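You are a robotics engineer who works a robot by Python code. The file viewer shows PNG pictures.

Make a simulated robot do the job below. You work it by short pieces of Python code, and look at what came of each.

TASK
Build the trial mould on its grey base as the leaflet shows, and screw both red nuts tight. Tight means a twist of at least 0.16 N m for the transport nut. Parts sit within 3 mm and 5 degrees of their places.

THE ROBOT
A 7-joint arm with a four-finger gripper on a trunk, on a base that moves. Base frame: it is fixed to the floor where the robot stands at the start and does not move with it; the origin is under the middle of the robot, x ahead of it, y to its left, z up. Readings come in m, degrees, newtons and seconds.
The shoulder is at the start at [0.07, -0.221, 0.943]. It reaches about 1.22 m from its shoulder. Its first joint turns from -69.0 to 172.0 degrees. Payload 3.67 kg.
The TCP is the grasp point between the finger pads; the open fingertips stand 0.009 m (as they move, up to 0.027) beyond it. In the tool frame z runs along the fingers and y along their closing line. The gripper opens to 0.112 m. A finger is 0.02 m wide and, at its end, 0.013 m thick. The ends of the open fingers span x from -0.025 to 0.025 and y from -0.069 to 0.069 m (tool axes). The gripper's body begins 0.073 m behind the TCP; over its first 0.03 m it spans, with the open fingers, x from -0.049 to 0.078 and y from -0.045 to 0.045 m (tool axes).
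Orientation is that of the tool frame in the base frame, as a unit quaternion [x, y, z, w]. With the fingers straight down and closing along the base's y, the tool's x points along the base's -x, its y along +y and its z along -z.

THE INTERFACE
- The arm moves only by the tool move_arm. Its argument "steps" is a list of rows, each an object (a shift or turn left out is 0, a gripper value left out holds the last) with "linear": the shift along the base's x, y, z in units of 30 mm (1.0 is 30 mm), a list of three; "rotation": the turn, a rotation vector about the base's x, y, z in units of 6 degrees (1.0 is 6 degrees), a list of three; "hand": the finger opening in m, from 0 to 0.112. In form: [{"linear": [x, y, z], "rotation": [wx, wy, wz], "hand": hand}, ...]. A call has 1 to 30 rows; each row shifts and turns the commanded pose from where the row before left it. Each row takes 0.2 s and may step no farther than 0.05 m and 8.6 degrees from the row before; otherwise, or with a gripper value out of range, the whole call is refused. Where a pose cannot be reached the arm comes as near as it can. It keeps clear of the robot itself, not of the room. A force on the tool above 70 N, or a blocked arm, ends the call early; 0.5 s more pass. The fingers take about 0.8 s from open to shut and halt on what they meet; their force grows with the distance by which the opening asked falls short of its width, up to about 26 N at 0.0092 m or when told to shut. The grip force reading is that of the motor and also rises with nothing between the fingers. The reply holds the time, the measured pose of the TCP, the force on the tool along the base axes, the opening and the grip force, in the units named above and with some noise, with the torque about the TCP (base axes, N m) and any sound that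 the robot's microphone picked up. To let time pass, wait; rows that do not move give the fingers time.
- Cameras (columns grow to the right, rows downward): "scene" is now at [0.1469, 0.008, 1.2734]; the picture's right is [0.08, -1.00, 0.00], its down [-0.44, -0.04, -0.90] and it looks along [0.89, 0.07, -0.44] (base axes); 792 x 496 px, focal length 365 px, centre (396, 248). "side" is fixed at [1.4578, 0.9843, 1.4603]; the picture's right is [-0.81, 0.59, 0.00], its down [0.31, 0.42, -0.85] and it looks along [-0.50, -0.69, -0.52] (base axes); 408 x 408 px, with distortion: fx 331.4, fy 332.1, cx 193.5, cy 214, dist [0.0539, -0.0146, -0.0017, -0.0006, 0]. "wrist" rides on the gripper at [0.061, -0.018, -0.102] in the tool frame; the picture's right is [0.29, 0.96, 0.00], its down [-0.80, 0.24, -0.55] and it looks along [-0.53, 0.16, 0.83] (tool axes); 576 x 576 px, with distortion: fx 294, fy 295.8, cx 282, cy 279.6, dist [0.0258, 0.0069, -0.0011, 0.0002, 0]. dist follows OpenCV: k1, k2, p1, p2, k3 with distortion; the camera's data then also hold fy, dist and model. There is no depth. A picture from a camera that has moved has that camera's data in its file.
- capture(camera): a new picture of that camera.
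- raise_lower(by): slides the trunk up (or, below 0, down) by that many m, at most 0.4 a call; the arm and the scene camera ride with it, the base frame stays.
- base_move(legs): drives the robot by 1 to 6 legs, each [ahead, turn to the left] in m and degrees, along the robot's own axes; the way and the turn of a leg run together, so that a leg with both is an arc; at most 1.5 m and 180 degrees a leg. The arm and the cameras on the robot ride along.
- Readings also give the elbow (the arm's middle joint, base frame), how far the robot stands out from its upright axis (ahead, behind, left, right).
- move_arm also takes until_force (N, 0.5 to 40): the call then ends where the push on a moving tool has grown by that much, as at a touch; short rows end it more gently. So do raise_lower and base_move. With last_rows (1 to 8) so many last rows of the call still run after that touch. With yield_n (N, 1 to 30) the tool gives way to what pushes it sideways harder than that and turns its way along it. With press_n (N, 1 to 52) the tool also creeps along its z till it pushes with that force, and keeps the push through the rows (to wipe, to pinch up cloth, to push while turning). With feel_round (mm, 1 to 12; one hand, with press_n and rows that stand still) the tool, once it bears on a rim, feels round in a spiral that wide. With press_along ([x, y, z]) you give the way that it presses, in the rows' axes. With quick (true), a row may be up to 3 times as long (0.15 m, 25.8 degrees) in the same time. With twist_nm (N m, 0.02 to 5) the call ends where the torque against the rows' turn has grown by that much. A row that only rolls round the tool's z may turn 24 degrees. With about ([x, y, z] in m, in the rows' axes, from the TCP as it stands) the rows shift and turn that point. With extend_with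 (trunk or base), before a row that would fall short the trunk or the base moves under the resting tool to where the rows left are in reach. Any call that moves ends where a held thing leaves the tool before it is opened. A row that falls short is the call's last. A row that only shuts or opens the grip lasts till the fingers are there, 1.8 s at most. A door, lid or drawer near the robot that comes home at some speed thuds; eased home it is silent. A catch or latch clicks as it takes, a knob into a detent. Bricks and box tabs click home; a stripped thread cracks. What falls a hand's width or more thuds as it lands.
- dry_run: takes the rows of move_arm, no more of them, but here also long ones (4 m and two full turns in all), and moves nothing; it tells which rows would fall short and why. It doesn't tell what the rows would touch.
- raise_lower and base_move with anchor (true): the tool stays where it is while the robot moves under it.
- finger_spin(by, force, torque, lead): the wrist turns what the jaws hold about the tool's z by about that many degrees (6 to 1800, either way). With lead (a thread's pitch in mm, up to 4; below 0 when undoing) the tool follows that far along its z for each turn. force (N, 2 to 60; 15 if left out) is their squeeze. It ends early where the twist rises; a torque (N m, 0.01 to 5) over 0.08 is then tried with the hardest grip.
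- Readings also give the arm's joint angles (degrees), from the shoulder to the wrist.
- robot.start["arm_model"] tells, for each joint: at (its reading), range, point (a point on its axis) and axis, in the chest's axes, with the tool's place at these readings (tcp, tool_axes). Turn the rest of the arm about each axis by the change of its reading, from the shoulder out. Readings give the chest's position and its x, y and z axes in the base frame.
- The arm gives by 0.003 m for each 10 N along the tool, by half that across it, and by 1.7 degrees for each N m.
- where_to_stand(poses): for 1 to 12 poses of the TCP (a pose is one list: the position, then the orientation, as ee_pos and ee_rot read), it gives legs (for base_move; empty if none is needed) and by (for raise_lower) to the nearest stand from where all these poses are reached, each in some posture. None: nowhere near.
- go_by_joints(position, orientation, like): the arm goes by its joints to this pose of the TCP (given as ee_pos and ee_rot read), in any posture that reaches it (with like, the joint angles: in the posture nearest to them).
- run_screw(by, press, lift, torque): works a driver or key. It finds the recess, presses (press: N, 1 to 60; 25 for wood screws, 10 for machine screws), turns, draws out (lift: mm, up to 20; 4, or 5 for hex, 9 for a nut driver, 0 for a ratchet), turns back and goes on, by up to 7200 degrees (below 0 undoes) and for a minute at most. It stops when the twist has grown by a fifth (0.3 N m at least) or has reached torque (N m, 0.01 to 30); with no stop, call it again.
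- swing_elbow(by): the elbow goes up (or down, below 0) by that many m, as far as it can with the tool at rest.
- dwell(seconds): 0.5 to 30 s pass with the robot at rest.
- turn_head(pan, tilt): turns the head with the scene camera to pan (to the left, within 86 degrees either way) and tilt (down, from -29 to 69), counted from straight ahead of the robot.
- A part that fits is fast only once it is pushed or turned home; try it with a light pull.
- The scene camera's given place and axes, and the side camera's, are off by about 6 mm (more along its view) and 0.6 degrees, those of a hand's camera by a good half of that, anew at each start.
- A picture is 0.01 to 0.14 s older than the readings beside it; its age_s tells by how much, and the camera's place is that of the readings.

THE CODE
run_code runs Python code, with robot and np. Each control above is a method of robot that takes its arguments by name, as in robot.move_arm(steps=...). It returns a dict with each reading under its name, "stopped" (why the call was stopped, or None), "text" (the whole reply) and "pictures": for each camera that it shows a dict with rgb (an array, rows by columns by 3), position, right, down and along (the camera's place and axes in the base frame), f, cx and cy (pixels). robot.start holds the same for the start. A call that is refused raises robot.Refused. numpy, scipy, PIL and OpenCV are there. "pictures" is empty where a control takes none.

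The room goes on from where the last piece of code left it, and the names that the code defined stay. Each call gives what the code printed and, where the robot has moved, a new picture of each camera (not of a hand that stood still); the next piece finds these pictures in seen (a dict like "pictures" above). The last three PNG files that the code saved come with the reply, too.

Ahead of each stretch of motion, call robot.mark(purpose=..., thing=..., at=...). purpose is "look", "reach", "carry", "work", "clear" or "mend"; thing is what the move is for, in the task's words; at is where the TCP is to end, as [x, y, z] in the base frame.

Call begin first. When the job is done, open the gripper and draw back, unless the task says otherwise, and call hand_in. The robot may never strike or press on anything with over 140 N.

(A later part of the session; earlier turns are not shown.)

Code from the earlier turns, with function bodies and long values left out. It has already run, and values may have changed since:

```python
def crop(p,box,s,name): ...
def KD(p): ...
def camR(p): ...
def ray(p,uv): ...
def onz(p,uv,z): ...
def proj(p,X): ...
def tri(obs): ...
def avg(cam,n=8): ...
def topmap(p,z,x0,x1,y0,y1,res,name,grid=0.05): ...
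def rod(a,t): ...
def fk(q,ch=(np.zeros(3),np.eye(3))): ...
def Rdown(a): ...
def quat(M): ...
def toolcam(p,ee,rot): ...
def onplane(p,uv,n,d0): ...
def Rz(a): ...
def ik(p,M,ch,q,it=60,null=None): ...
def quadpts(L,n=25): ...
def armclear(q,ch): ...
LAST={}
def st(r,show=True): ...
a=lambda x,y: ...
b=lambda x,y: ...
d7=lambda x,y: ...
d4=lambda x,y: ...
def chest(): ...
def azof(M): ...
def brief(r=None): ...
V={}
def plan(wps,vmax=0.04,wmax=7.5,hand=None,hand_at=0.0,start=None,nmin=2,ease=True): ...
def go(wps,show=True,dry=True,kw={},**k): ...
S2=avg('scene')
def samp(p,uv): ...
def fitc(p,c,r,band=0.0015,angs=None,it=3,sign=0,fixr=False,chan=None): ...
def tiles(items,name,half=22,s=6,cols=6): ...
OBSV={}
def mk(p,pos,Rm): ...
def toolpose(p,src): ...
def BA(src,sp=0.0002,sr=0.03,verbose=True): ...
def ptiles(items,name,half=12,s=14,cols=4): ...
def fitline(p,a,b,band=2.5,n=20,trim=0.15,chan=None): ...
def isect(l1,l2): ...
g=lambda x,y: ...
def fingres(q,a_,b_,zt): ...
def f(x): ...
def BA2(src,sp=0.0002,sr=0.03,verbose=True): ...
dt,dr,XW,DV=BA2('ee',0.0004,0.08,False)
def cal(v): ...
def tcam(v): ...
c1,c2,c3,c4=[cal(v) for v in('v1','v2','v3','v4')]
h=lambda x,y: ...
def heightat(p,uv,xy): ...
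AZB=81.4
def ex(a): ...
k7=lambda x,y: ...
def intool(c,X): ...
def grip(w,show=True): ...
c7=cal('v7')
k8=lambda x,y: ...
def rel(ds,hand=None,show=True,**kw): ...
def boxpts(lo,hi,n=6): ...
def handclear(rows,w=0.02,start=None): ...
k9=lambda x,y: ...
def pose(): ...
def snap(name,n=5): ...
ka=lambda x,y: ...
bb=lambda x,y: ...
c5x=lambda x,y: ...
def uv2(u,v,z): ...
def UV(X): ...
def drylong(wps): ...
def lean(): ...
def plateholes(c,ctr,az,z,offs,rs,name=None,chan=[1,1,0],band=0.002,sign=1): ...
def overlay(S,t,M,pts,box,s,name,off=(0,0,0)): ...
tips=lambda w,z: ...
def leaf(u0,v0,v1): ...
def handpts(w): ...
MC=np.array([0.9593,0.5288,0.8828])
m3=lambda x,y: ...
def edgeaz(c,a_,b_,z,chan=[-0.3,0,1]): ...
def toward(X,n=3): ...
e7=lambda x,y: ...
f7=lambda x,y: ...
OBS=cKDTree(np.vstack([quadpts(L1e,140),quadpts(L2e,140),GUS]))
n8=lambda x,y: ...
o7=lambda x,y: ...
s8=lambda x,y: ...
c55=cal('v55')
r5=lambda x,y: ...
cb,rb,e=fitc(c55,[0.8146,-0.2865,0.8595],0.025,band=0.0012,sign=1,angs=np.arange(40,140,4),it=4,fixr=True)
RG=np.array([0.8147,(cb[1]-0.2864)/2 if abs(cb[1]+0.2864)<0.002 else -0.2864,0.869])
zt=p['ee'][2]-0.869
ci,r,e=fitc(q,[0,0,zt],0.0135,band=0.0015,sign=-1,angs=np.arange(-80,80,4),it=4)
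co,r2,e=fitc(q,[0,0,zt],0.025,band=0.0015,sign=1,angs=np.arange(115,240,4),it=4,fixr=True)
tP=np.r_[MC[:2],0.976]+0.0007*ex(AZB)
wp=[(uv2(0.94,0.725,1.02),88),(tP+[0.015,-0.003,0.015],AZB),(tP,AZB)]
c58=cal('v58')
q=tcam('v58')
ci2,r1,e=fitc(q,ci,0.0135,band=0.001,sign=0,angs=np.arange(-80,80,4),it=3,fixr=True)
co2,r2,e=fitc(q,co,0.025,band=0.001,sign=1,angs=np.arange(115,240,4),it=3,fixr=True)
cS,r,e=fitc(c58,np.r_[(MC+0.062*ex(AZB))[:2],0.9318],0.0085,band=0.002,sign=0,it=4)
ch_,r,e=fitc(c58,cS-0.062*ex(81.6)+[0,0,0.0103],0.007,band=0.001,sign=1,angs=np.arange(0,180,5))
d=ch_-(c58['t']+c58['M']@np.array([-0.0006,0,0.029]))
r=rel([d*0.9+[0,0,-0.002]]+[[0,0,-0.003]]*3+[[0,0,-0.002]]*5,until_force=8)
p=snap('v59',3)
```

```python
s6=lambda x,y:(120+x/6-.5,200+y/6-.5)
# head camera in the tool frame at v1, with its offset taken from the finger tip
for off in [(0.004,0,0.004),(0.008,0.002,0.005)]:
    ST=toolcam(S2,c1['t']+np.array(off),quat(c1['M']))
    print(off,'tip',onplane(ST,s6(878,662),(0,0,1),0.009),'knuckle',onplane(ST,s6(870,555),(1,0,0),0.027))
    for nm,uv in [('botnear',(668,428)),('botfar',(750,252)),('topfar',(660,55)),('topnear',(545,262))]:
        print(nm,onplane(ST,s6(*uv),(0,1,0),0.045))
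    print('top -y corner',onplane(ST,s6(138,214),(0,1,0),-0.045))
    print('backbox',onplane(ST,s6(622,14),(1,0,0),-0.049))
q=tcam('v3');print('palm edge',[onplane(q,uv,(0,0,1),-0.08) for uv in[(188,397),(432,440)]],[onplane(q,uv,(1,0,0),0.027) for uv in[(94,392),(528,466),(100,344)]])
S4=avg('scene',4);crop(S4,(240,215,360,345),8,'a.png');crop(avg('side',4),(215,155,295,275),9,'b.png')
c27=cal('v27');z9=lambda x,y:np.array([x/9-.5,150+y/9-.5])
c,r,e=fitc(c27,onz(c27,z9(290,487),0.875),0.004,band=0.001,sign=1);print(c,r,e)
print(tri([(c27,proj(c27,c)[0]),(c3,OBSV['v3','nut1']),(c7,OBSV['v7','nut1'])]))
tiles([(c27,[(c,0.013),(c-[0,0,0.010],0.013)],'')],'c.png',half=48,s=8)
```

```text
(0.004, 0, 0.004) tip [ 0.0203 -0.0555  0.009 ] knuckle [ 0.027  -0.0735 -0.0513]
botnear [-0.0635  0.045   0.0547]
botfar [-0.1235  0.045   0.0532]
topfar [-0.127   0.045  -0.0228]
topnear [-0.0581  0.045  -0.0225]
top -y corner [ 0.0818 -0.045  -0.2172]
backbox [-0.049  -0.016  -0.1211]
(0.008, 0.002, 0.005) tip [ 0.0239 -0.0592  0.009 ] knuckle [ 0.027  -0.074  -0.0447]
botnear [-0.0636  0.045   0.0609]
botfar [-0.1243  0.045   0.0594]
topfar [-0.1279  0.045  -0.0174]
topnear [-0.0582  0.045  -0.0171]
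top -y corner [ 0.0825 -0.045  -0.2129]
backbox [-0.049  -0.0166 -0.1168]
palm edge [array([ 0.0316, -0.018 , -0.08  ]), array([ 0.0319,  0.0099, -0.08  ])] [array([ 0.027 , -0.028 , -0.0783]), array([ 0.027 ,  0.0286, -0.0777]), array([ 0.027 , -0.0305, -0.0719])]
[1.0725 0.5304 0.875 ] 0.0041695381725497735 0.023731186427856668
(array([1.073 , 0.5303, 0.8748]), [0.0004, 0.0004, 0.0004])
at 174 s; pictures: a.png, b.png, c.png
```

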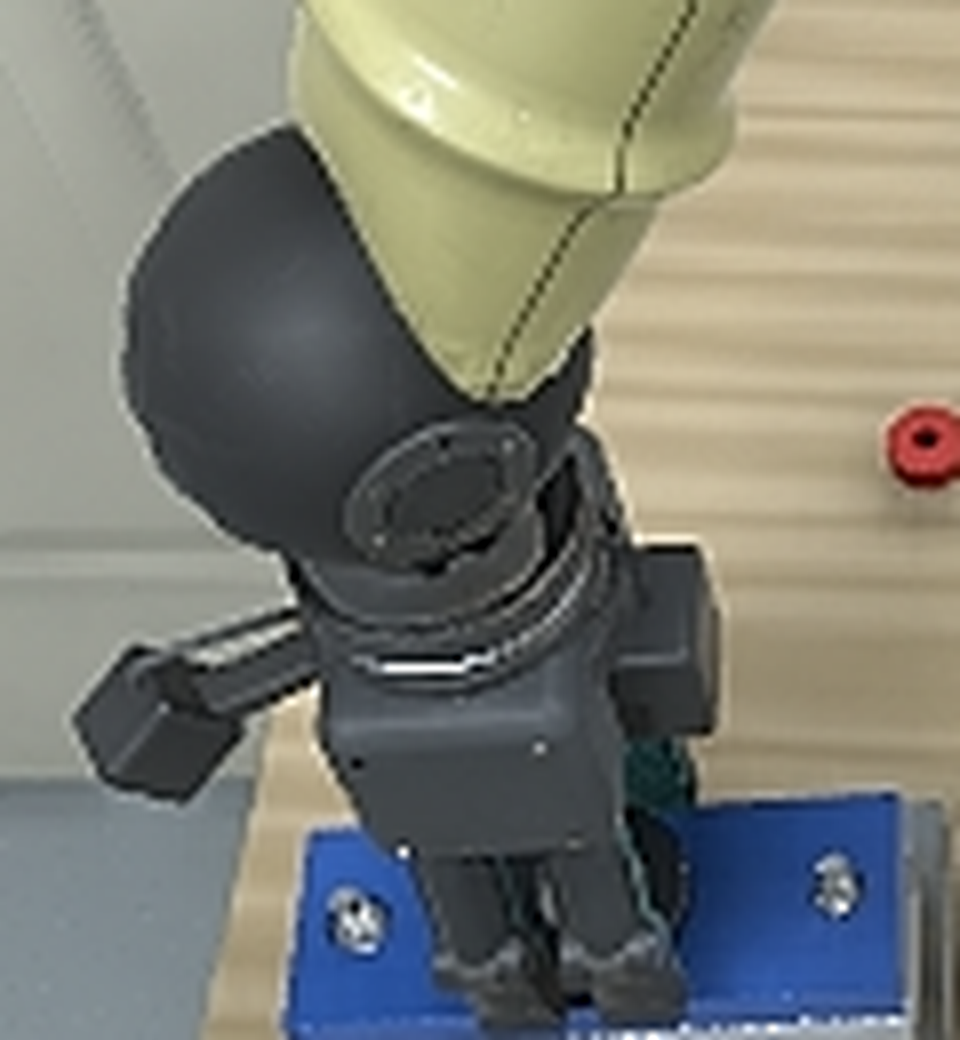

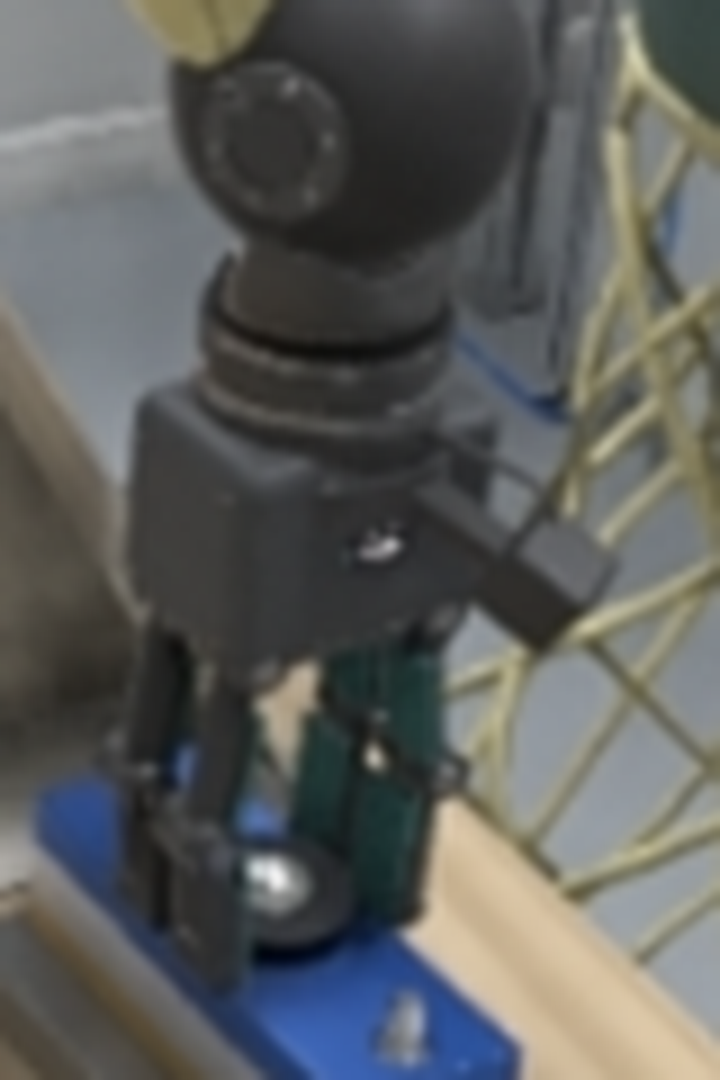

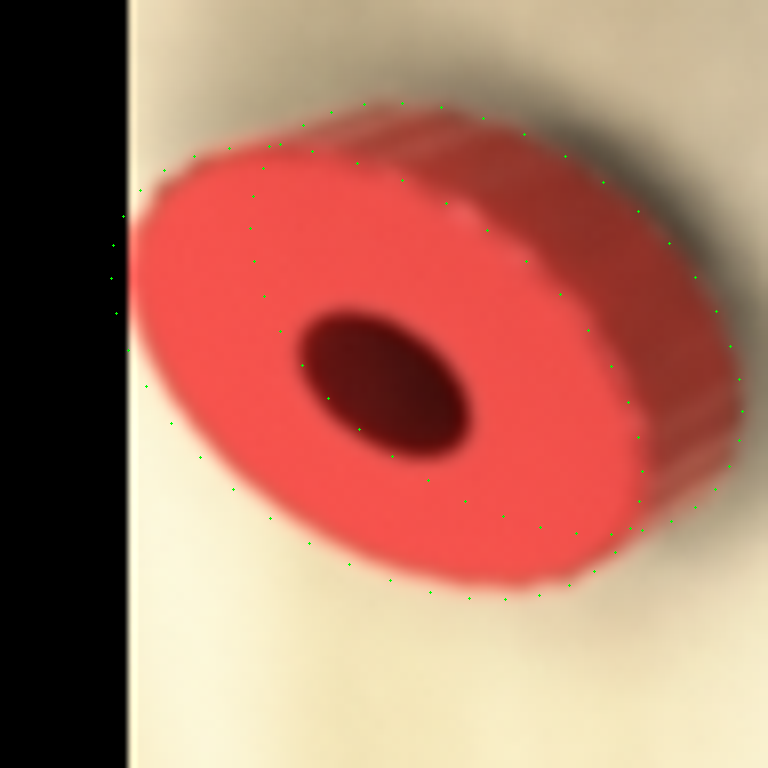

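```python
N1=np.array([1.0731,0.5302,0.875]);AZN=160
p0=pose()[0]
robot.mark(purpose='clear',thing='black locating ring',at=list(p0+[0,0,0.025]))
grip(0.062,False);snap('v60',3)
robot.mark(purpose='reach',thing='first red nut',at=[N1[0],N1[1],0.894])
wp=[(p0+[0,0,0.018],AZB),(p0+[0.025,0,0.034],92),(N1+[-0.025,0,0.112],128),(N1+[0,0,0.07],154),(N1+[0,0,0.039],AZN)]
print(handclear(plan(wp,vmax=0.03),0.06).round(3))
go(wp,vmax=0.03,wmax=8.2,hand=0.04,hand_at=0.4)
p=snap('v61');c61=cal('v61')
c,r,e=fitc(c61,N1,0.0041,band=0.002,sign=1,it=4);print(c,r,e,intool(c61,c))
tiles([(c61,[(c,r),(c,0.013)],'nut')],'a.png',half=50,s=6)
```

```text
[0.071 0.072 0.073 0.071 0.073 0.077 0.082 0.086 0.093 0.102 0.109 0.111 0.111 0.11 ]
t 177.8 p [1.0733 0.53   0.9134] az 160.22 z [-0.0004 -0.0062 -1.    ] F [0.0, -0.1, 0.8] T [0.01, 0.01, -0.02] open 0.0397 gf 0.2 
   q [107.0, 7.3, 45.4, 109.1, 95.1, 45.6, -68.0] clr 0.127 chestz 1.3433 stopped: None {"joints allow a turn about the tool's z of": [270.0, -100.0]}
   err [-0.2  0.2 -0.5]
[1.0729 0.5297 0.875 ] 0.004132076007146305 0.026598420436861527 [ 0.0004 -0.0001  0.0384]
at 178 s; pictures: scene, wrist, side, a.png
```

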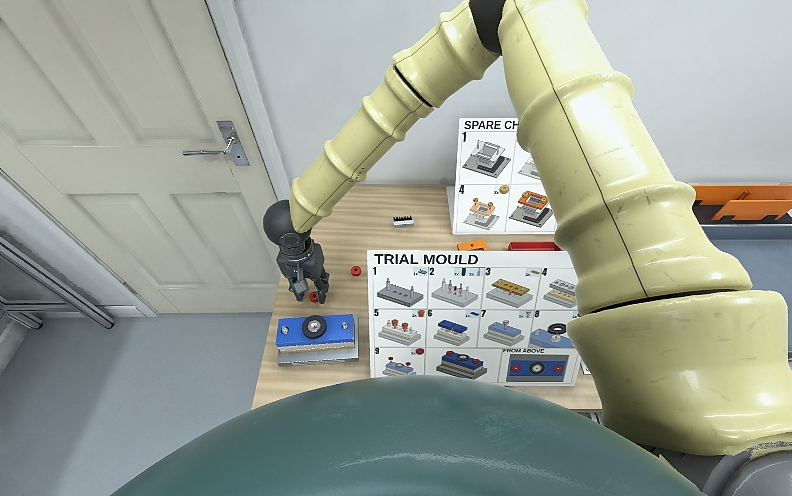

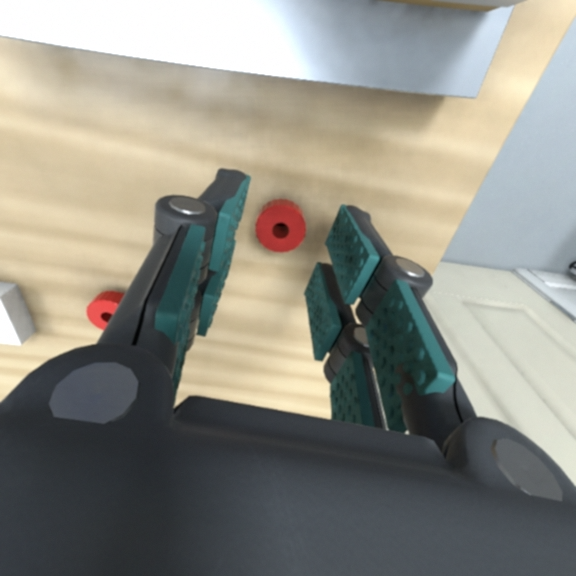

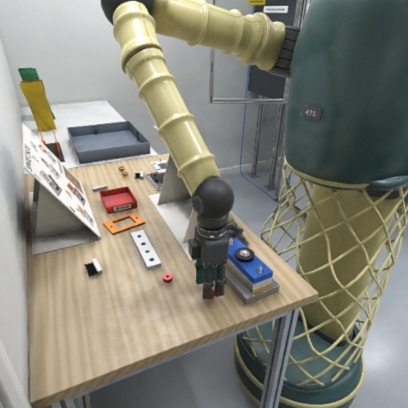

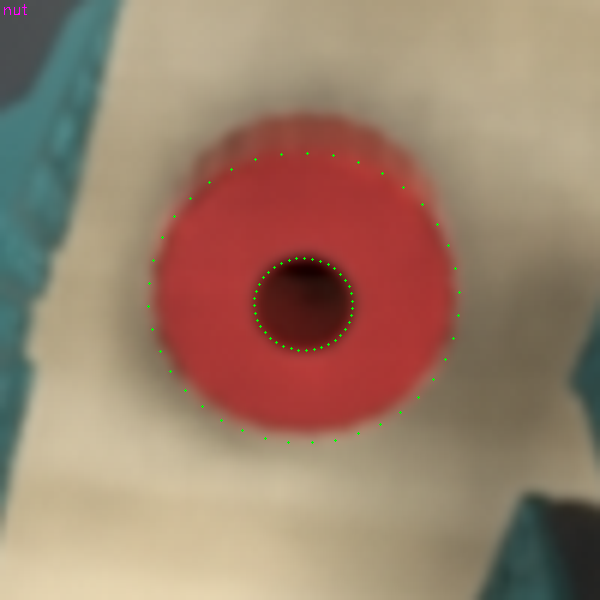

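```python
rel(toward(np.r_[c[:2],0.894]))
grip(0.0)
p=snap('v62',4);q=tcam('v62');zt=p['ee'][2]-0.875
ci,r,e=fitc(q,[0,0,zt],0.0041,band=0.0015,sign=1,it=4);print(ci,r,e)
SL=MC+0.062*ex(AZB);SR=MC-0.062*ex(AZB)
p0=pose()[0];tP=np.r_[SL[:2],0.9855]-ci[0]*ex(AZN)
wp=[(p0+[0,0,0.03],AZN),(p0+[-0.02,0.018,0.092],AZN),(tP+[0.025,-0.01,0.018],AZN),(tP,AZN)]
if 0.02<LAST['opening']<0.027:
    robot.mark(purpose='carry',thing='first red nut',at=[SL[0],SL[1],0.978])
    go(wp,vmax=0.03)
    p=snap('v63');c63=cal('v63');crop(p,(60,110,440,310),3.6,'a.png')
    ci2,r,e=fitc(tcam('v63'),ci,0.0041,band=0.001,sign=1);print(ci2,r,e)
    cS,r,e=fitc(c63,np.r_[SL[:2],0.9318],0.0084,band=0.002,sign=1,it=4,angs=np.arange(100,230,4),fixr=True);print(cS,r,e,intool(c63,cS))
    tiles([(c63,[(cS,r)],'stud')],'b.png',half=35,s=8)
```

```text
t 178.7 p [1.0731 0.5305 0.8947] az 160.19 z [-0.0013 -0.0051 -1.    ] F [0.0, -0.2, 0.1] T [0.02, 0.0, -0.01] open 0.0397 gf 0.2 
   q [105.5, 6.7, 44.6, 108.2, 93.8, 44.7, -67.3] clr 0.117 chestz 1.3432 stopped: None {"joints allow a turn about the tool's z of": [270.0, -100.0]}
t 179.3 p [1.0734 0.5305 0.8941] az 160.20 z [-0.0016 -0.005  -1.    ] F [0.4, -0.4, 0.8] T [0.05, 0.01, 0.01] open 0.0236 gf 26.1 
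   q [105.4, 6.7, 44.6, 108.1, 93.8, 44.7, -67.4] clr 0.117 chestz 1.3432 stopped: None {'mean force': [-0.09, 0.04, 0.07], "joints allow a turn about the tool's z of": [270.0, -100.0]}
[ 0.0008 -0.0001  0.0191] 0.004186674811633245 0.021518562036191423
t 181.3 p [0.9675 0.5889 0.9854] az 160.15 z [ 0.0025  0.0043 -1.    ] F [0.0, 0.4, 0.0] T [-0.01, 0.03, -0.01] open 0.0236 gf 26.1 
   q [113.9, 1.7, 51.5, 119.6, 95.7, 46.4, -53.5] clr 0.189 chestz 1.3429 stopped: None {"joints allow a turn about the tool's z of": [230.0, -110.0]}
   err [-1.5086 -1.1345  1.    ]
[ 0.0007 -0.0002  0.0191] 0.004157412582552206 0.03618719646974433
[0.9679 0.5901 0.9318] 0.0084 0.033099716826351724 [0.     0.001  0.0536]
at 181 s; pictures: scene, wrist, side, a.png, b.png
```

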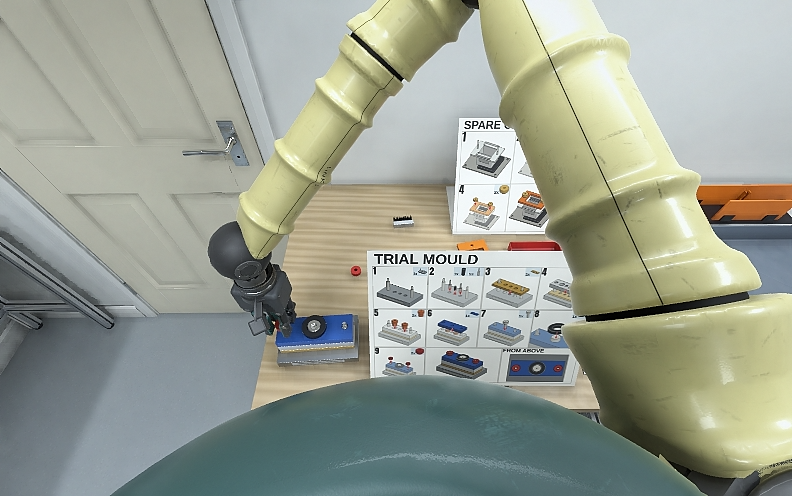

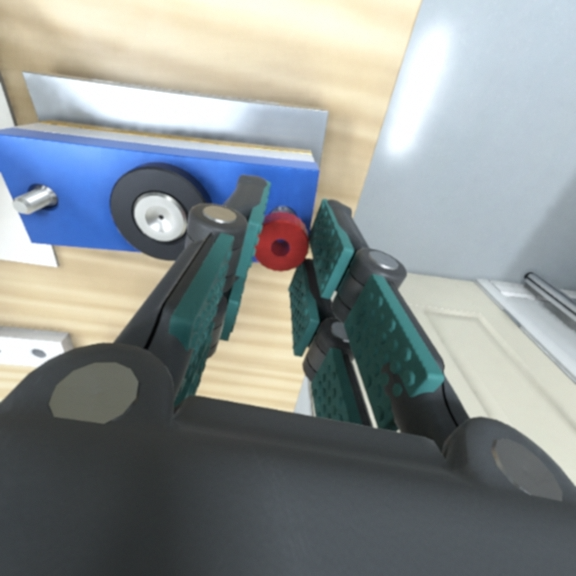

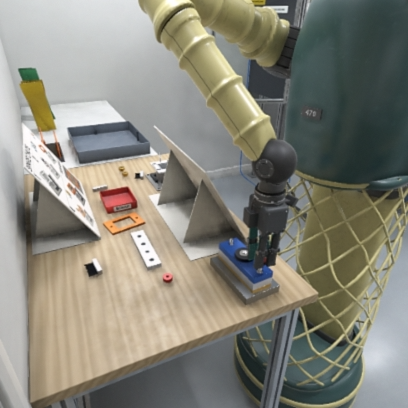

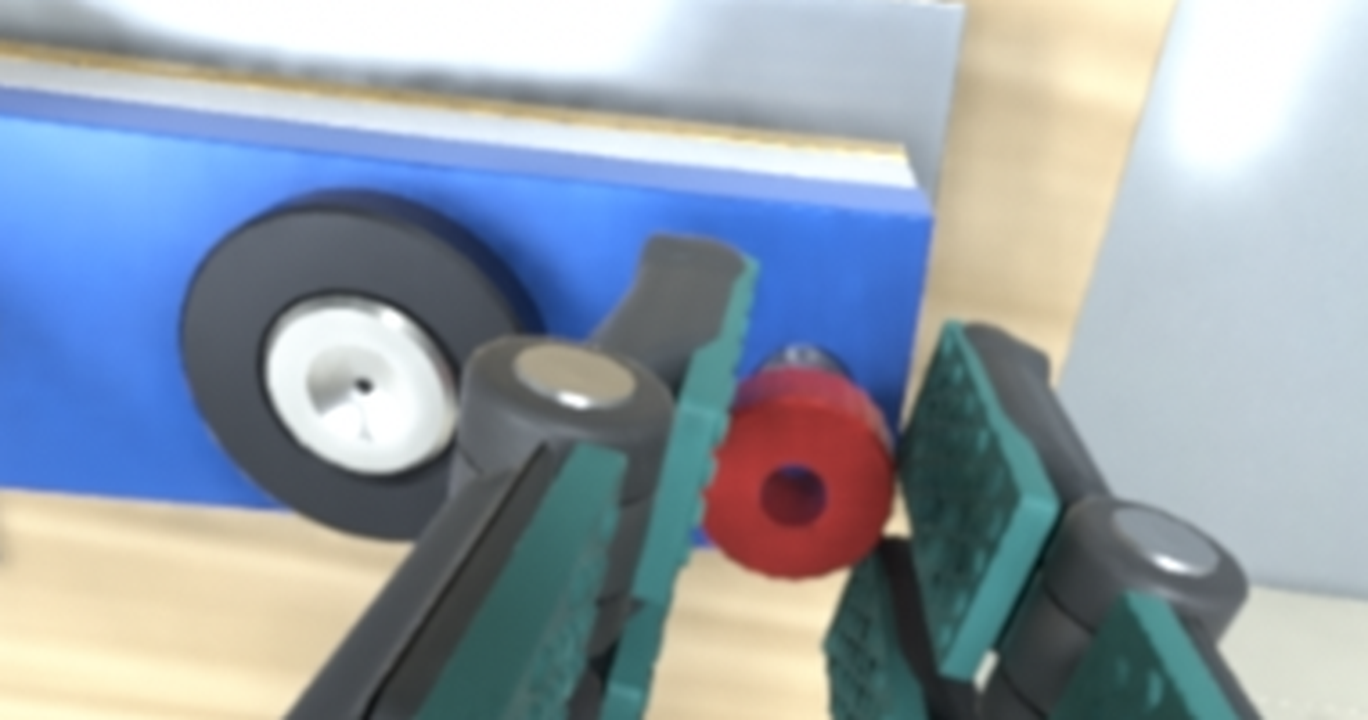

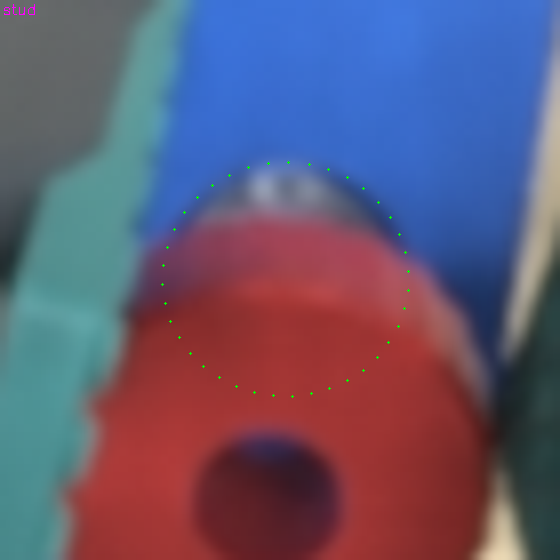

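```python
ch_,r,e=fitc(c63,np.r_[MC[:2],0.942],0.007,band=0.0015,sign=1,it=4,angs=np.arange(150,330,5),fixr=True);print(ch_+0.062*ex(81.5),e)
d=cS-(c63['t']+c63['M']@np.array([0.0007,-0.0002,0.0345]));d[2]=0;print(d*1e3)
r=rel([d*0.9+[0,0,-0.001]]+[[0,0,-0.0015]]*10,until_force=4)
p=snap('v64',4);crop(p,(200,150,380,310),6,'a.png');c64=cal('v64')
ci2,r,e=fitc(tcam('v64'),ci,0.0041,band=0.001,sign=1);print(ci2,r,e,'nut bottom z',p['ee'][2]-0.0346)
```

```text
[0.9691 0.5893 0.942 ] 0.036656345412242775
[1.0955 0.9733 0.    ]
t 183.0 p [0.9692 0.5898 0.9799] az 160.18 z [ 0.0016  0.0038 -1.    ] F [-2.0, 0.6, -0.8] T [-0.02, 0.03, 0.0] open 0.0236 gf 25.3 
   q [113.4, 1.5, 51.2, 119.1, 95.5, 46.3, -53.6] clr 0.186 chestz 1.3428 stopped: stopped in row 6: the force on the tool changed by as much as was asked; the commanded pose now lies on the row's line, as far along as the tool got {"joints allow a turn about the tool's z of": [230.0, -110.0], 'stopped in row 6': "the force on the tool changed by as much as was asked; the commanded pose now lies on the row's line, as far along as the tool got"}
[ 0.0008 -0.0002  0.0191] 0.004178431631323947 0.03864129142967235 nut bottom z 0.9452838615245601
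at 183 s; pictures: scene, wrist, side, a.png
```

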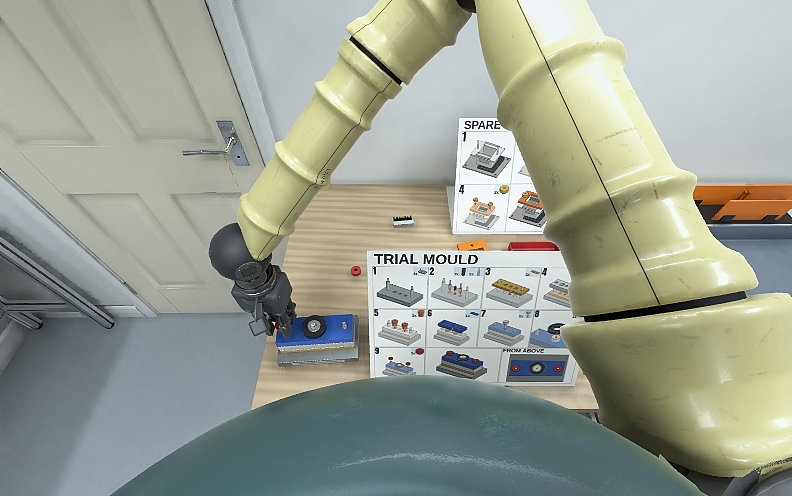

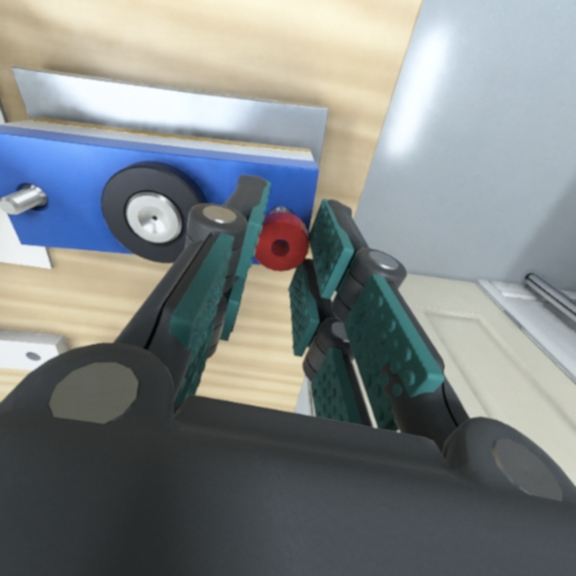

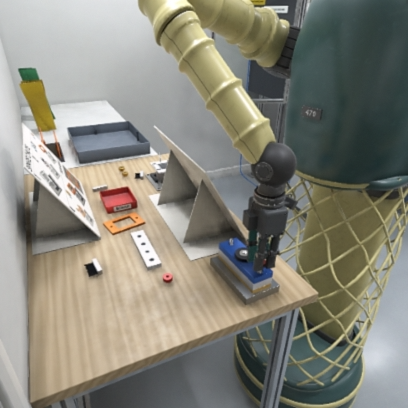

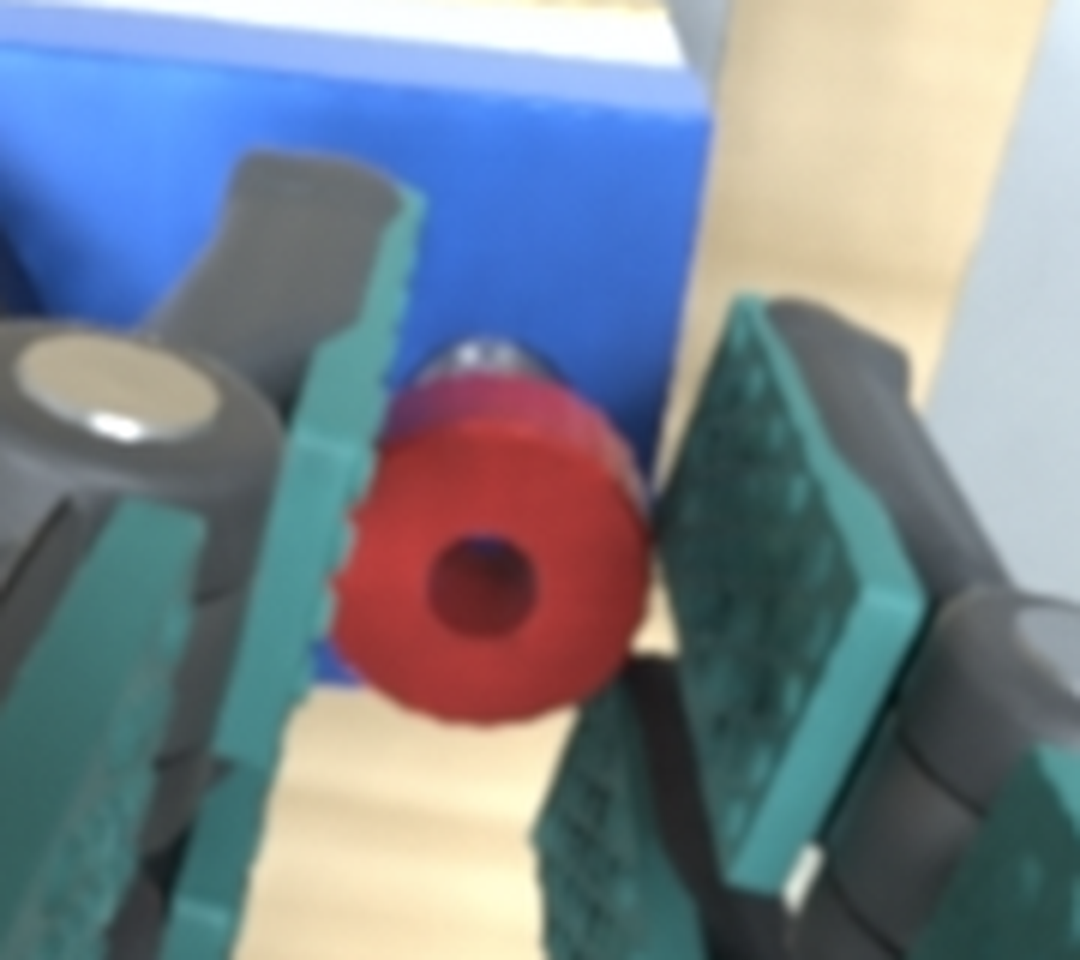

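```python
p=snap('v64',8);c64=cal('v64')
cS,r,e=fitc(c64,np.r_[SL[:2],0.9318],0.0084,band=0.0012,sign=1,chan=[-0.5,0,1],it=4,angs=np.arange(110,220,4),fixr=True);print(cS,r,e,intool(c64,cS))
t6=lambda x,y:np.array([200+x/6-.5,150+y/6-.5])
# plate edges: end edge and back edge
l1=fitline(c64,t6(712,130),t6(664,470),chan=[-1,0,1]);X1=np.array([onz(c64,u,0.9318) for u in l1[2]])
l2=fitline(c64,(25,246.5),(120,252),chan=[-1,0,1],band=3);X2=np.array([onz(c64,u,0.9318) for u in l2[2]])
l3=fitline(c64,t6(30,54),t6(690,122),chan=[1,0,0],band=2);X3=np.array([onz(c64,u,0.9318) for u in l3[2]])
e1=ex(81.5);e2=ex(-8.5)
print('end',np.mean((X1-cS)@e1),'back',np.mean((X2-cS)@e2),'front',np.mean((X3-cS)@e2))
ch_,r,e=fitc(c64,np.r_[MC[:2],0.942],0.007,band=0.0015,sign=1,it=4,angs=np.arange(150,330,5),fixr=True);print(ch_+0.062*ex(81.5),e)
print('nut',c64['t']+c64['M']@np.array([0.0007,-0.0002,0.0345]))
tiles([(c64,[(cS,0.0084)],'stud')],'b.png',half=25,s=10)
```

```text
[0.968  0.59   0.9318] 0.0084 0.06580085806264652 [ 0.0013 -0.0004  0.0481]
end 0.01615912430773845 back 0.027537622805174643 front -0.027922819562500572
[0.969  0.5894 0.942 ] 0.051799743075923596
nut [0.9685 0.59   0.9454]
at 183 s; pictures: b.png
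```

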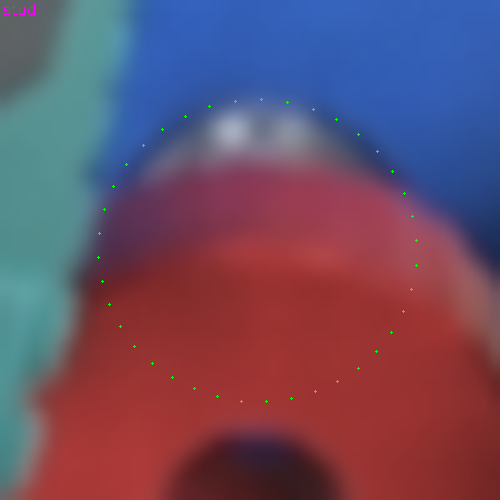

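```python
robot.mark(purpose='work',thing='first red nut',at=[SL[0],SL[1],0.966])
r=st(robot.move_arm(steps=[{'linear':[-0.0005/0.03,0.0001/0.03,0]},{},{},{}],press_n=5),False);brief()
t,M=pose();ab=M@np.array([0.0007,-0.0002,0])
rows=[{'rotation':[0,0,-8.4/6]} for i in range(22)]
r=st(robot.move_arm(steps=rows,press_n=5,about=[float(x) for x in ab],twist_nm=0.15),False);brief()
p=snap('v65',4);crop(p,(200,150,380,310),6,'a.png')
ci2,r,e=fitc(tcam('v65'),ci,0.0041,band=0.001,sign=1);print(ci2,r,e,'nut bottom z',p['ee'][2]-0.0346)
```

```text
t 184.2 p [0.9688 0.5899 0.9733] az 160.20 z [ 0.002   0.0036 -1.    ] F [0.1, -0.6, 0.0] T [0.02, 0.02, -0.01] open 0.0236 gf 25.7 
   q [113.0, 1.2, 50.8, 119.0, 94.8, 46.0, -53.1] clr 0.182 chestz 1.3429 stopped: None {'mean force': [0.09, -0.22, -0.33], "joints allow a turn about the tool's z of": [240.0, -120.0]}
t 189.1 p [0.9684 0.5894 0.9711] az -25.08 z [ 0.0022 -0.0049 -1.    ] F [2.0, -0.5, 6.3] T [-0.04, 0.0, 0.06] open 0.0236 gf 25.5 
   q [121.4, -7.2, 43.2, 118.8, 103.6, 33.9, 129.3] clr 0.196 chestz 1.3429 stopped: None {"joints allow a turn about the tool's z of": [50.0, -300.0]}
[ 0.001  -0.0001  0.0191] 0.004106115416071361 0.03533740061616237 nut bottom z 0.9364565231600087
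at 189 s; pictures: scene, wrist, side, a.png
```

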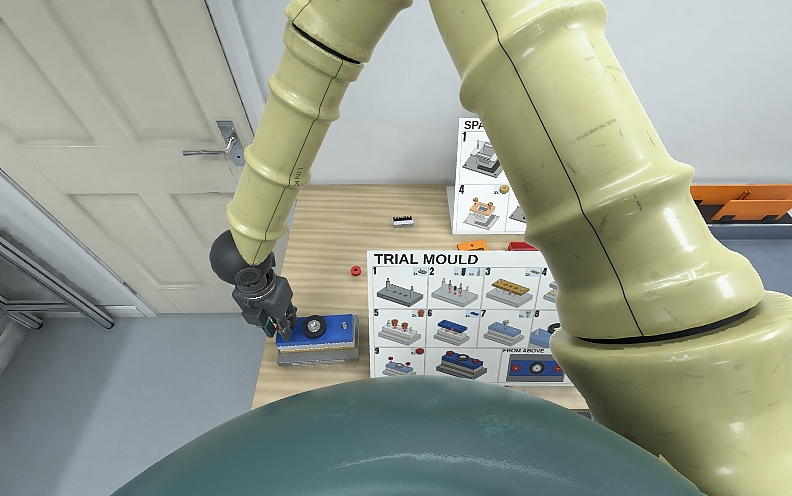

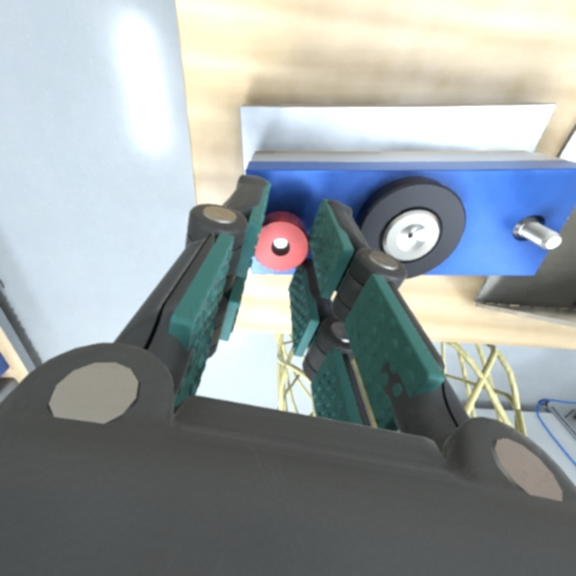

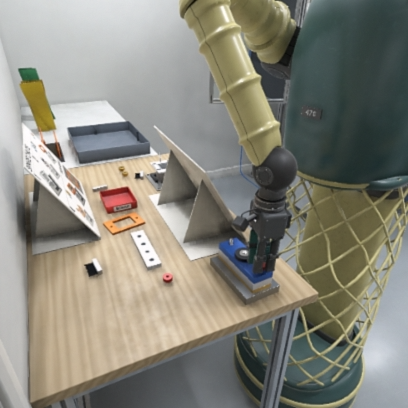

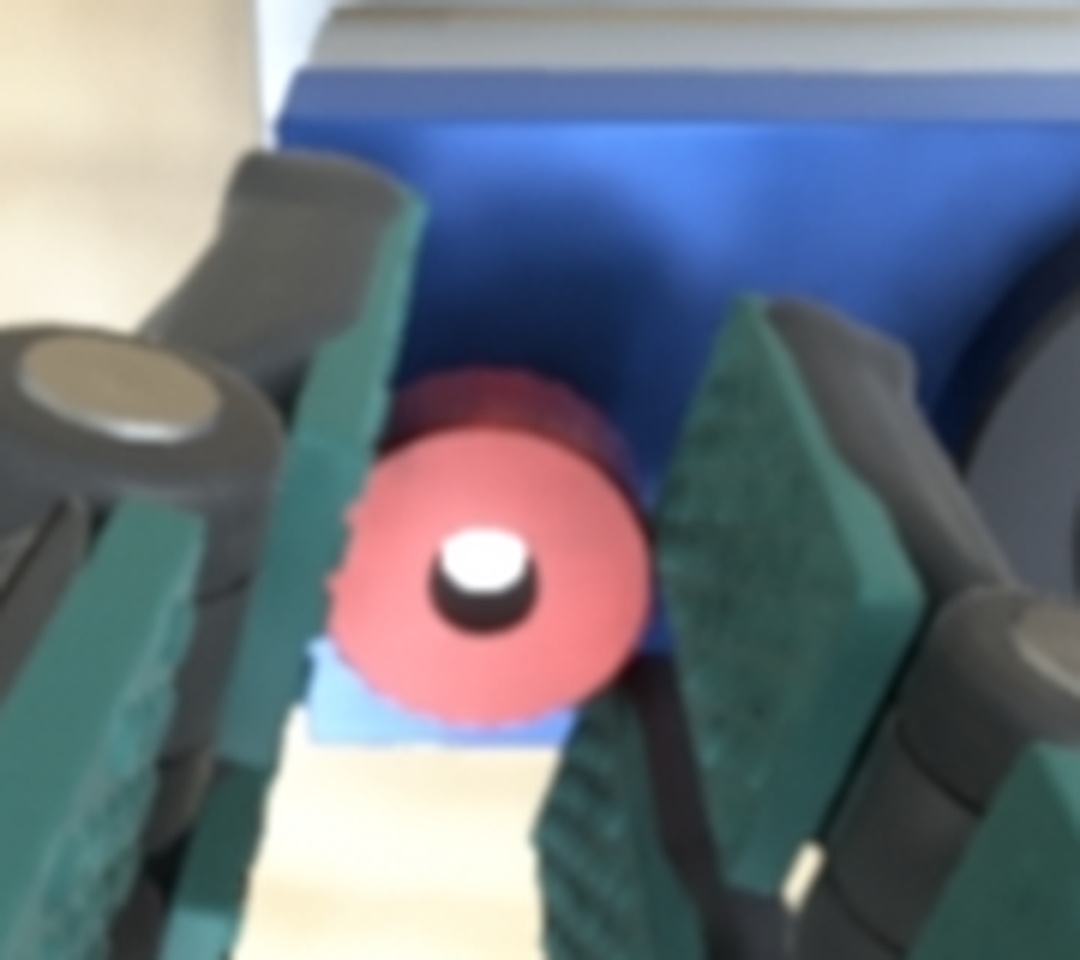

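```python
def rollrows(deg,step=23.5):
    n=int(np.ceil(abs(deg)/step));return [{'rotation':[0,0,deg/n/6]} for i in range(n)]
t,M=pose();d=M@np.array([0.001,-0.0001,0])+np.array([2.0,-0.5,0])*0.00015+[0,0,0.0018];print(d)
rows=[{'hand':0.032},{'linear':list(d/0.03)}]+rollrows(185)
try:
    r=st(robot.move_arm(steps=rows),False);brief()
    p=snap('v66',4);c66=cal('v66')
    c,r,e=fitc(c66,np.r_[SL[:2],0.952],0.0041,band=0.0015,sign=1,it=4,angs=np.arange(-110,70,5),fixr=True);print(c,r,e,intool(c66,c))
    tiles([(c66,[(c,r),(c,0.013)],'nut')],'a.png',half=50,s=6)
except robot.Refused as ex_: print('refused',ex_)
```

```text
[ 0.0012 -0.0004  0.0018]
t 191.8 p [0.9691 0.59   0.9715] az 160.33 z [ 0.0026  0.0054 -1.    ] F [1.0, 0.4, 0.2] T [-0.04, 0.0, 0.01] open 0.0319 gf 0.1 
   q [111.7, 2.0, 51.7, 118.9, 93.6, 47.4, -52.9] clr 0.178 chestz 1.3429 stopped: None {"joints allow a turn about the tool's z of": [240.0, -120.0]}
[0.9685 0.5896 0.952 ] 0.0041 0.03331518829572089 [ 0.0004 -0.0007  0.0195]
at 192 s; pictures: scene, wrist, side, a.png
```

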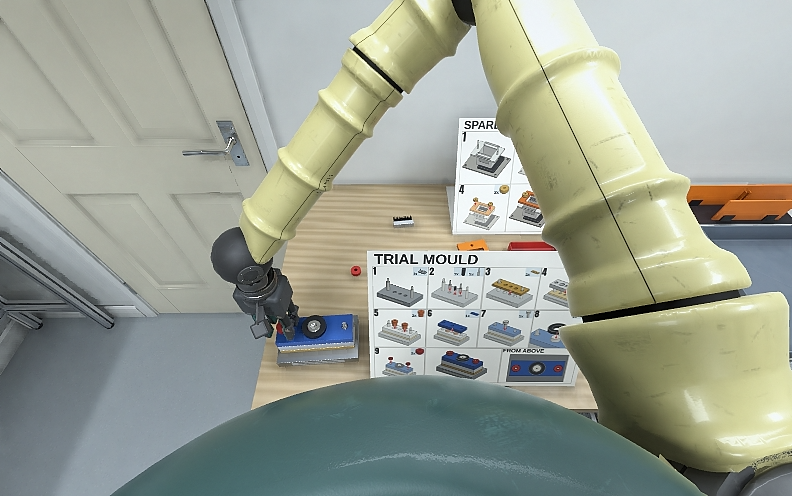

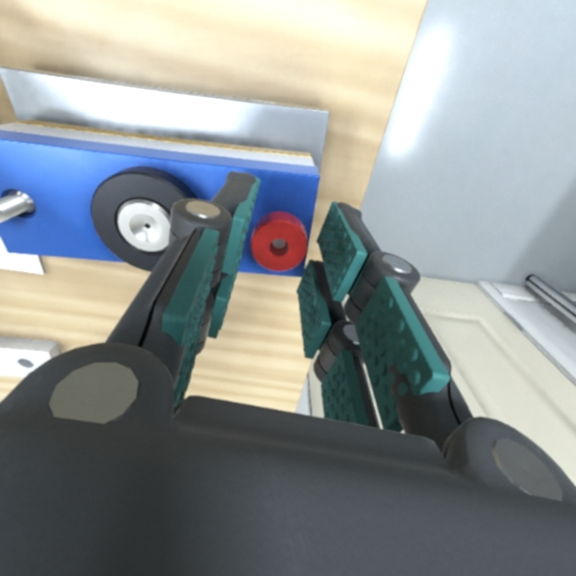

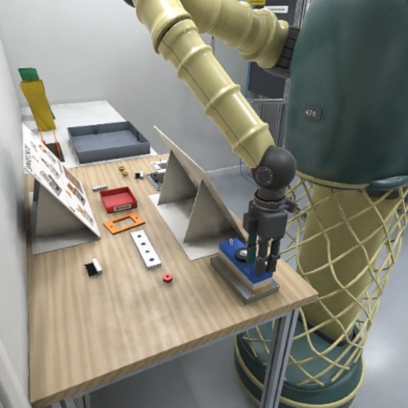

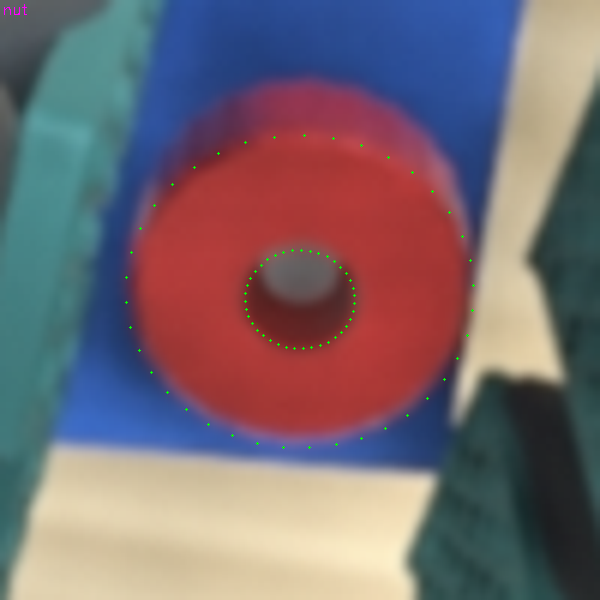

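```python
st(robot.move_arm(steps=[{'linear':[-0.0005/0.03,-0.0004/0.03,0],'hand':0.018},{'hand':0.018}]),False);brief()
r=st(robot.finger_spin(by=720,force=15,torque=0.24,lead=1.25),False);print(r['text']);brief()
def nutlook(name,S,ztop):
    p=snap(name,4);cc=cal(name);a0=azof(cc['M'])
    c,r,e=fitc(cc,np.r_[S[:2],ztop],0.0127,band=0.0018,sign=1,chan=[-1,0.3,1],it=4,angs=a0+np.arange(100,230,4),fixr=True)
    top=heightat(cc,proj(cc,c)[0],S);print('nut',c,'e %.2f'%e,'tool',intool(cc,c),'top on axis',top)
    crop(p,(180,130,400,330),5,'a.png');return cc,c
cc,c=nutlook('v67',SL,0.9495)
```

```text
t 192.5 p [0.9691 0.5897 0.9711] az 160.31 z [ 0.0026  0.0046 -1.    ] F [-1.4, 1.1, 0.2] T [-0.01, -0.01, -0.04] open 0.0236 gf 13.2 
   q [111.7, 2.0, 51.6, 118.9, 93.6, 47.4, -52.9] clr 0.178 chestz 1.3429 stopped: None {"joints allow a turn about the tool's z of": [240.0, -120.0]}
time_s: 217.3
ee_pos: [0.9687, 0.5899, 0.9695]
ee_rot: [0.985, -0.172, 0.001, 0.001]
ft_force: [-0.3, -0.3, 0.3]
mean force: [-0.38, -0.21, -0.78]
wrist_torque: [0.02, 0.03, -0.01]
opening: 0.035
gripper_force: 0.1
joint angles: [113.6, 0.0, 49.8, 118.7, 95.6, 44.8, 126.8]
elbow: [1.0322, 0.2558, 1.5325]
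trunk travel left (down, up): [-0.792, 0.048]
robot x, y, heading: [0.4811, 0.4575, -0.5]
stands out: [0.64, 0.28, 0.3, 0.303]
chest position: [0.4792, 0.4543, 1.343]
chest axes: [[1.0, -0.0097, -0.0001], [0.0097, 1.0, 0.0002], [0.0001, -0.0002, 1.0]]
head pan, tilt: [-12.1, 51.9]
fingers rolled: 720.0
strokes: 5
t 217.3 p [0.968  0.5903 0.9694] az -19.79 z [ 0.0004 -0.0022 -1.    ] F [-0.3, -0.3, 0.3] T [0.02, 0.03, -0.01] open 0.035 gf 0.1 
   q [113.6, 0.0, 49.8, 118.7, 95.6, 44.8, 126.8] clr 0.183 chestz 1.343 stopped: None {'mean force': [-0.38, -0.21, -0.78], 'fingers rolled': 720.0, 'strokes': 5}
nut [0.9694 0.5895 0.9495] e 0.04 tool [0.0016 0.0003 0.0199] top on axis [0.9685 0.5895 0.9478]
at 217 s; pictures: scene, wrist, side, a.png
```

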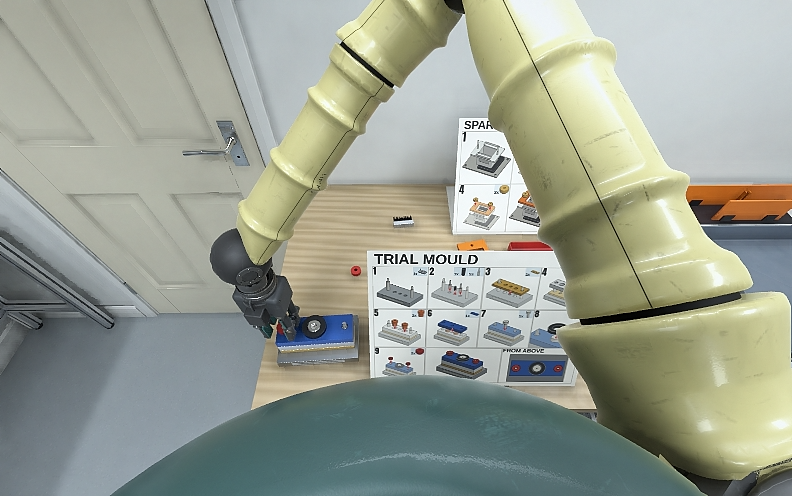

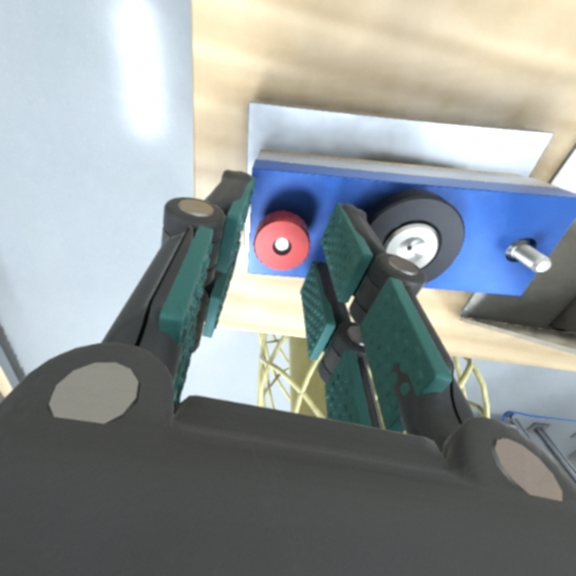

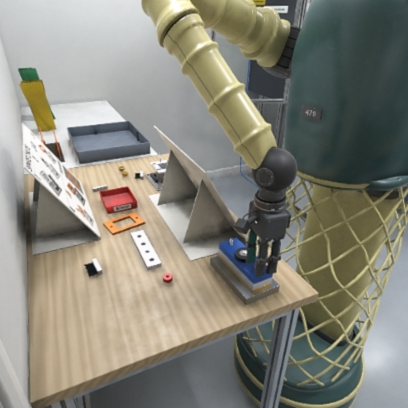

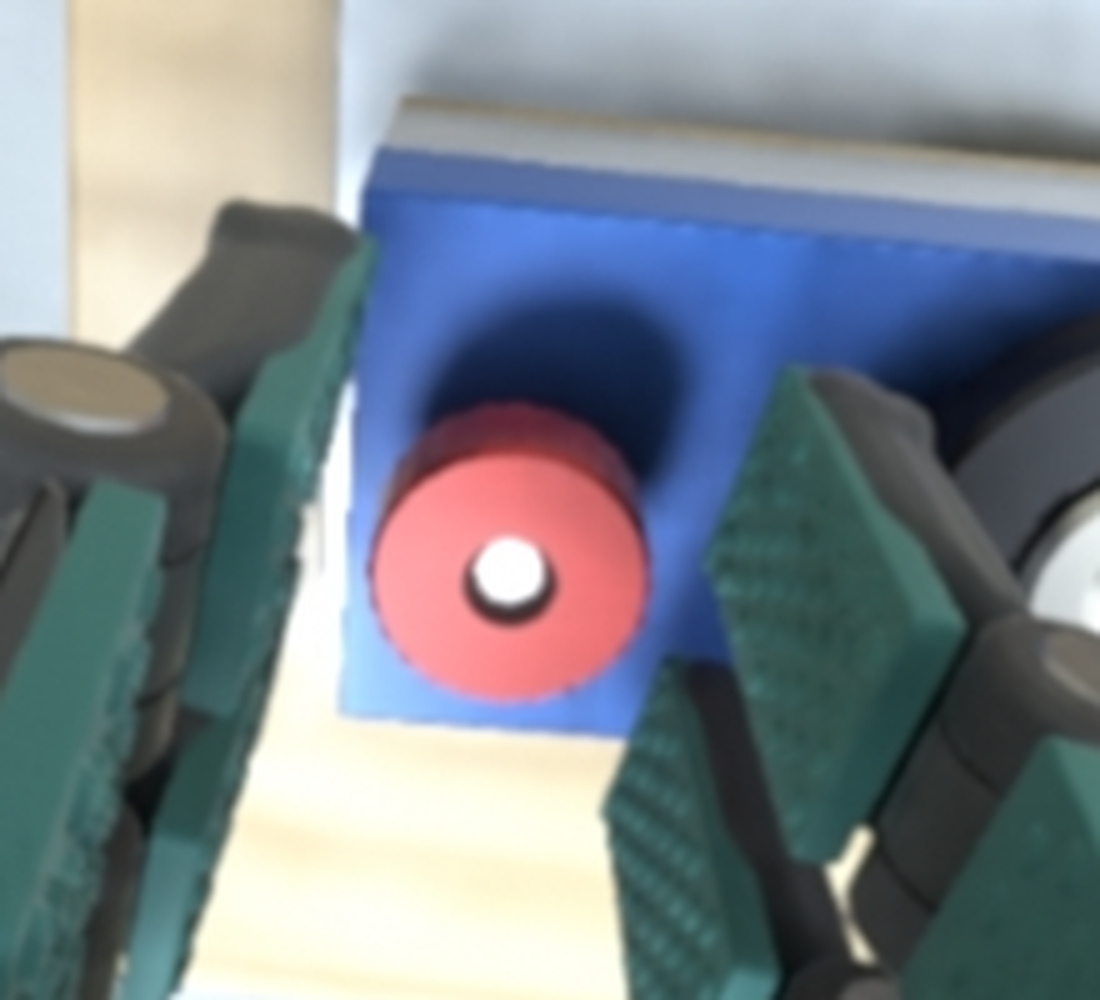

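```python
r=st(robot.finger_spin(by=900,force=15,torque=0.24,lead=1.25),False);print(r['text']);brief()
cc,c=nutlook('v68',SL,0.9475)
crop(avg('side',3),(190,200,300,315),8,'b.png')
```

```text
time_s: 244.1
ee_pos: [0.9684, 0.5898, 0.9669]
ee_rot: [0.93, 0.367, 0.002, 0.004]
ft_force: [0.6, -0.2, 0.5]
mean force: [-0.17, 0.18, -0.1]
wrist_torque: [-0.02, -0.01, 0.0]
opening: 0.035
gripper_force: 0.1
joint angles: [110.8, 2.0, 51.9, 118.7, 92.7, 48.4, 64.9]
elbow: [1.0417, 0.2404, 1.5111]
trunk travel left (down, up): [-0.792, 0.048]
robot x, y, heading: [0.4811, 0.4575, -0.5]
stands out: [0.648, 0.28, 0.3, 0.307]
chest position: [0.4793, 0.4543, 1.3429]
chest axes: [[1.0, -0.0098, -0.0002], [0.0098, 1.0, 0.0002], [0.0002, -0.0002, 1.0]]
head pan, tilt: [-12.1, 51.9]
fingers rolled: 531.0
strokes: 5
stopped: the twist at the wrist rose to the torque asked for
t 244.1 p [0.9684 0.5898 0.9664] az 43.07 z [ 0.006  -0.0047 -1.    ] F [0.6, -0.2, 0.5] T [-0.02, -0.01, 0.0] open 0.035 gf 0.1 
   q [110.8, 2.0, 51.9, 118.7, 92.7, 48.4, 64.9] clr 0.175 chestz 1.3429 stopped: the twist at the wrist rose to the torque asked for {'mean force': [-0.17, 0.18, -0.1], 'fingers rolled': 531.0, 'strokes': 5}
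nut [0.9689 0.5908 0.9475] e 0.04 tool [ 0.0011 -0.0006  0.0189] top on axis [0.9685 0.5901 0.946 ]
at 244 s; pictures: scene, wrist, side, a.png, b.png
```

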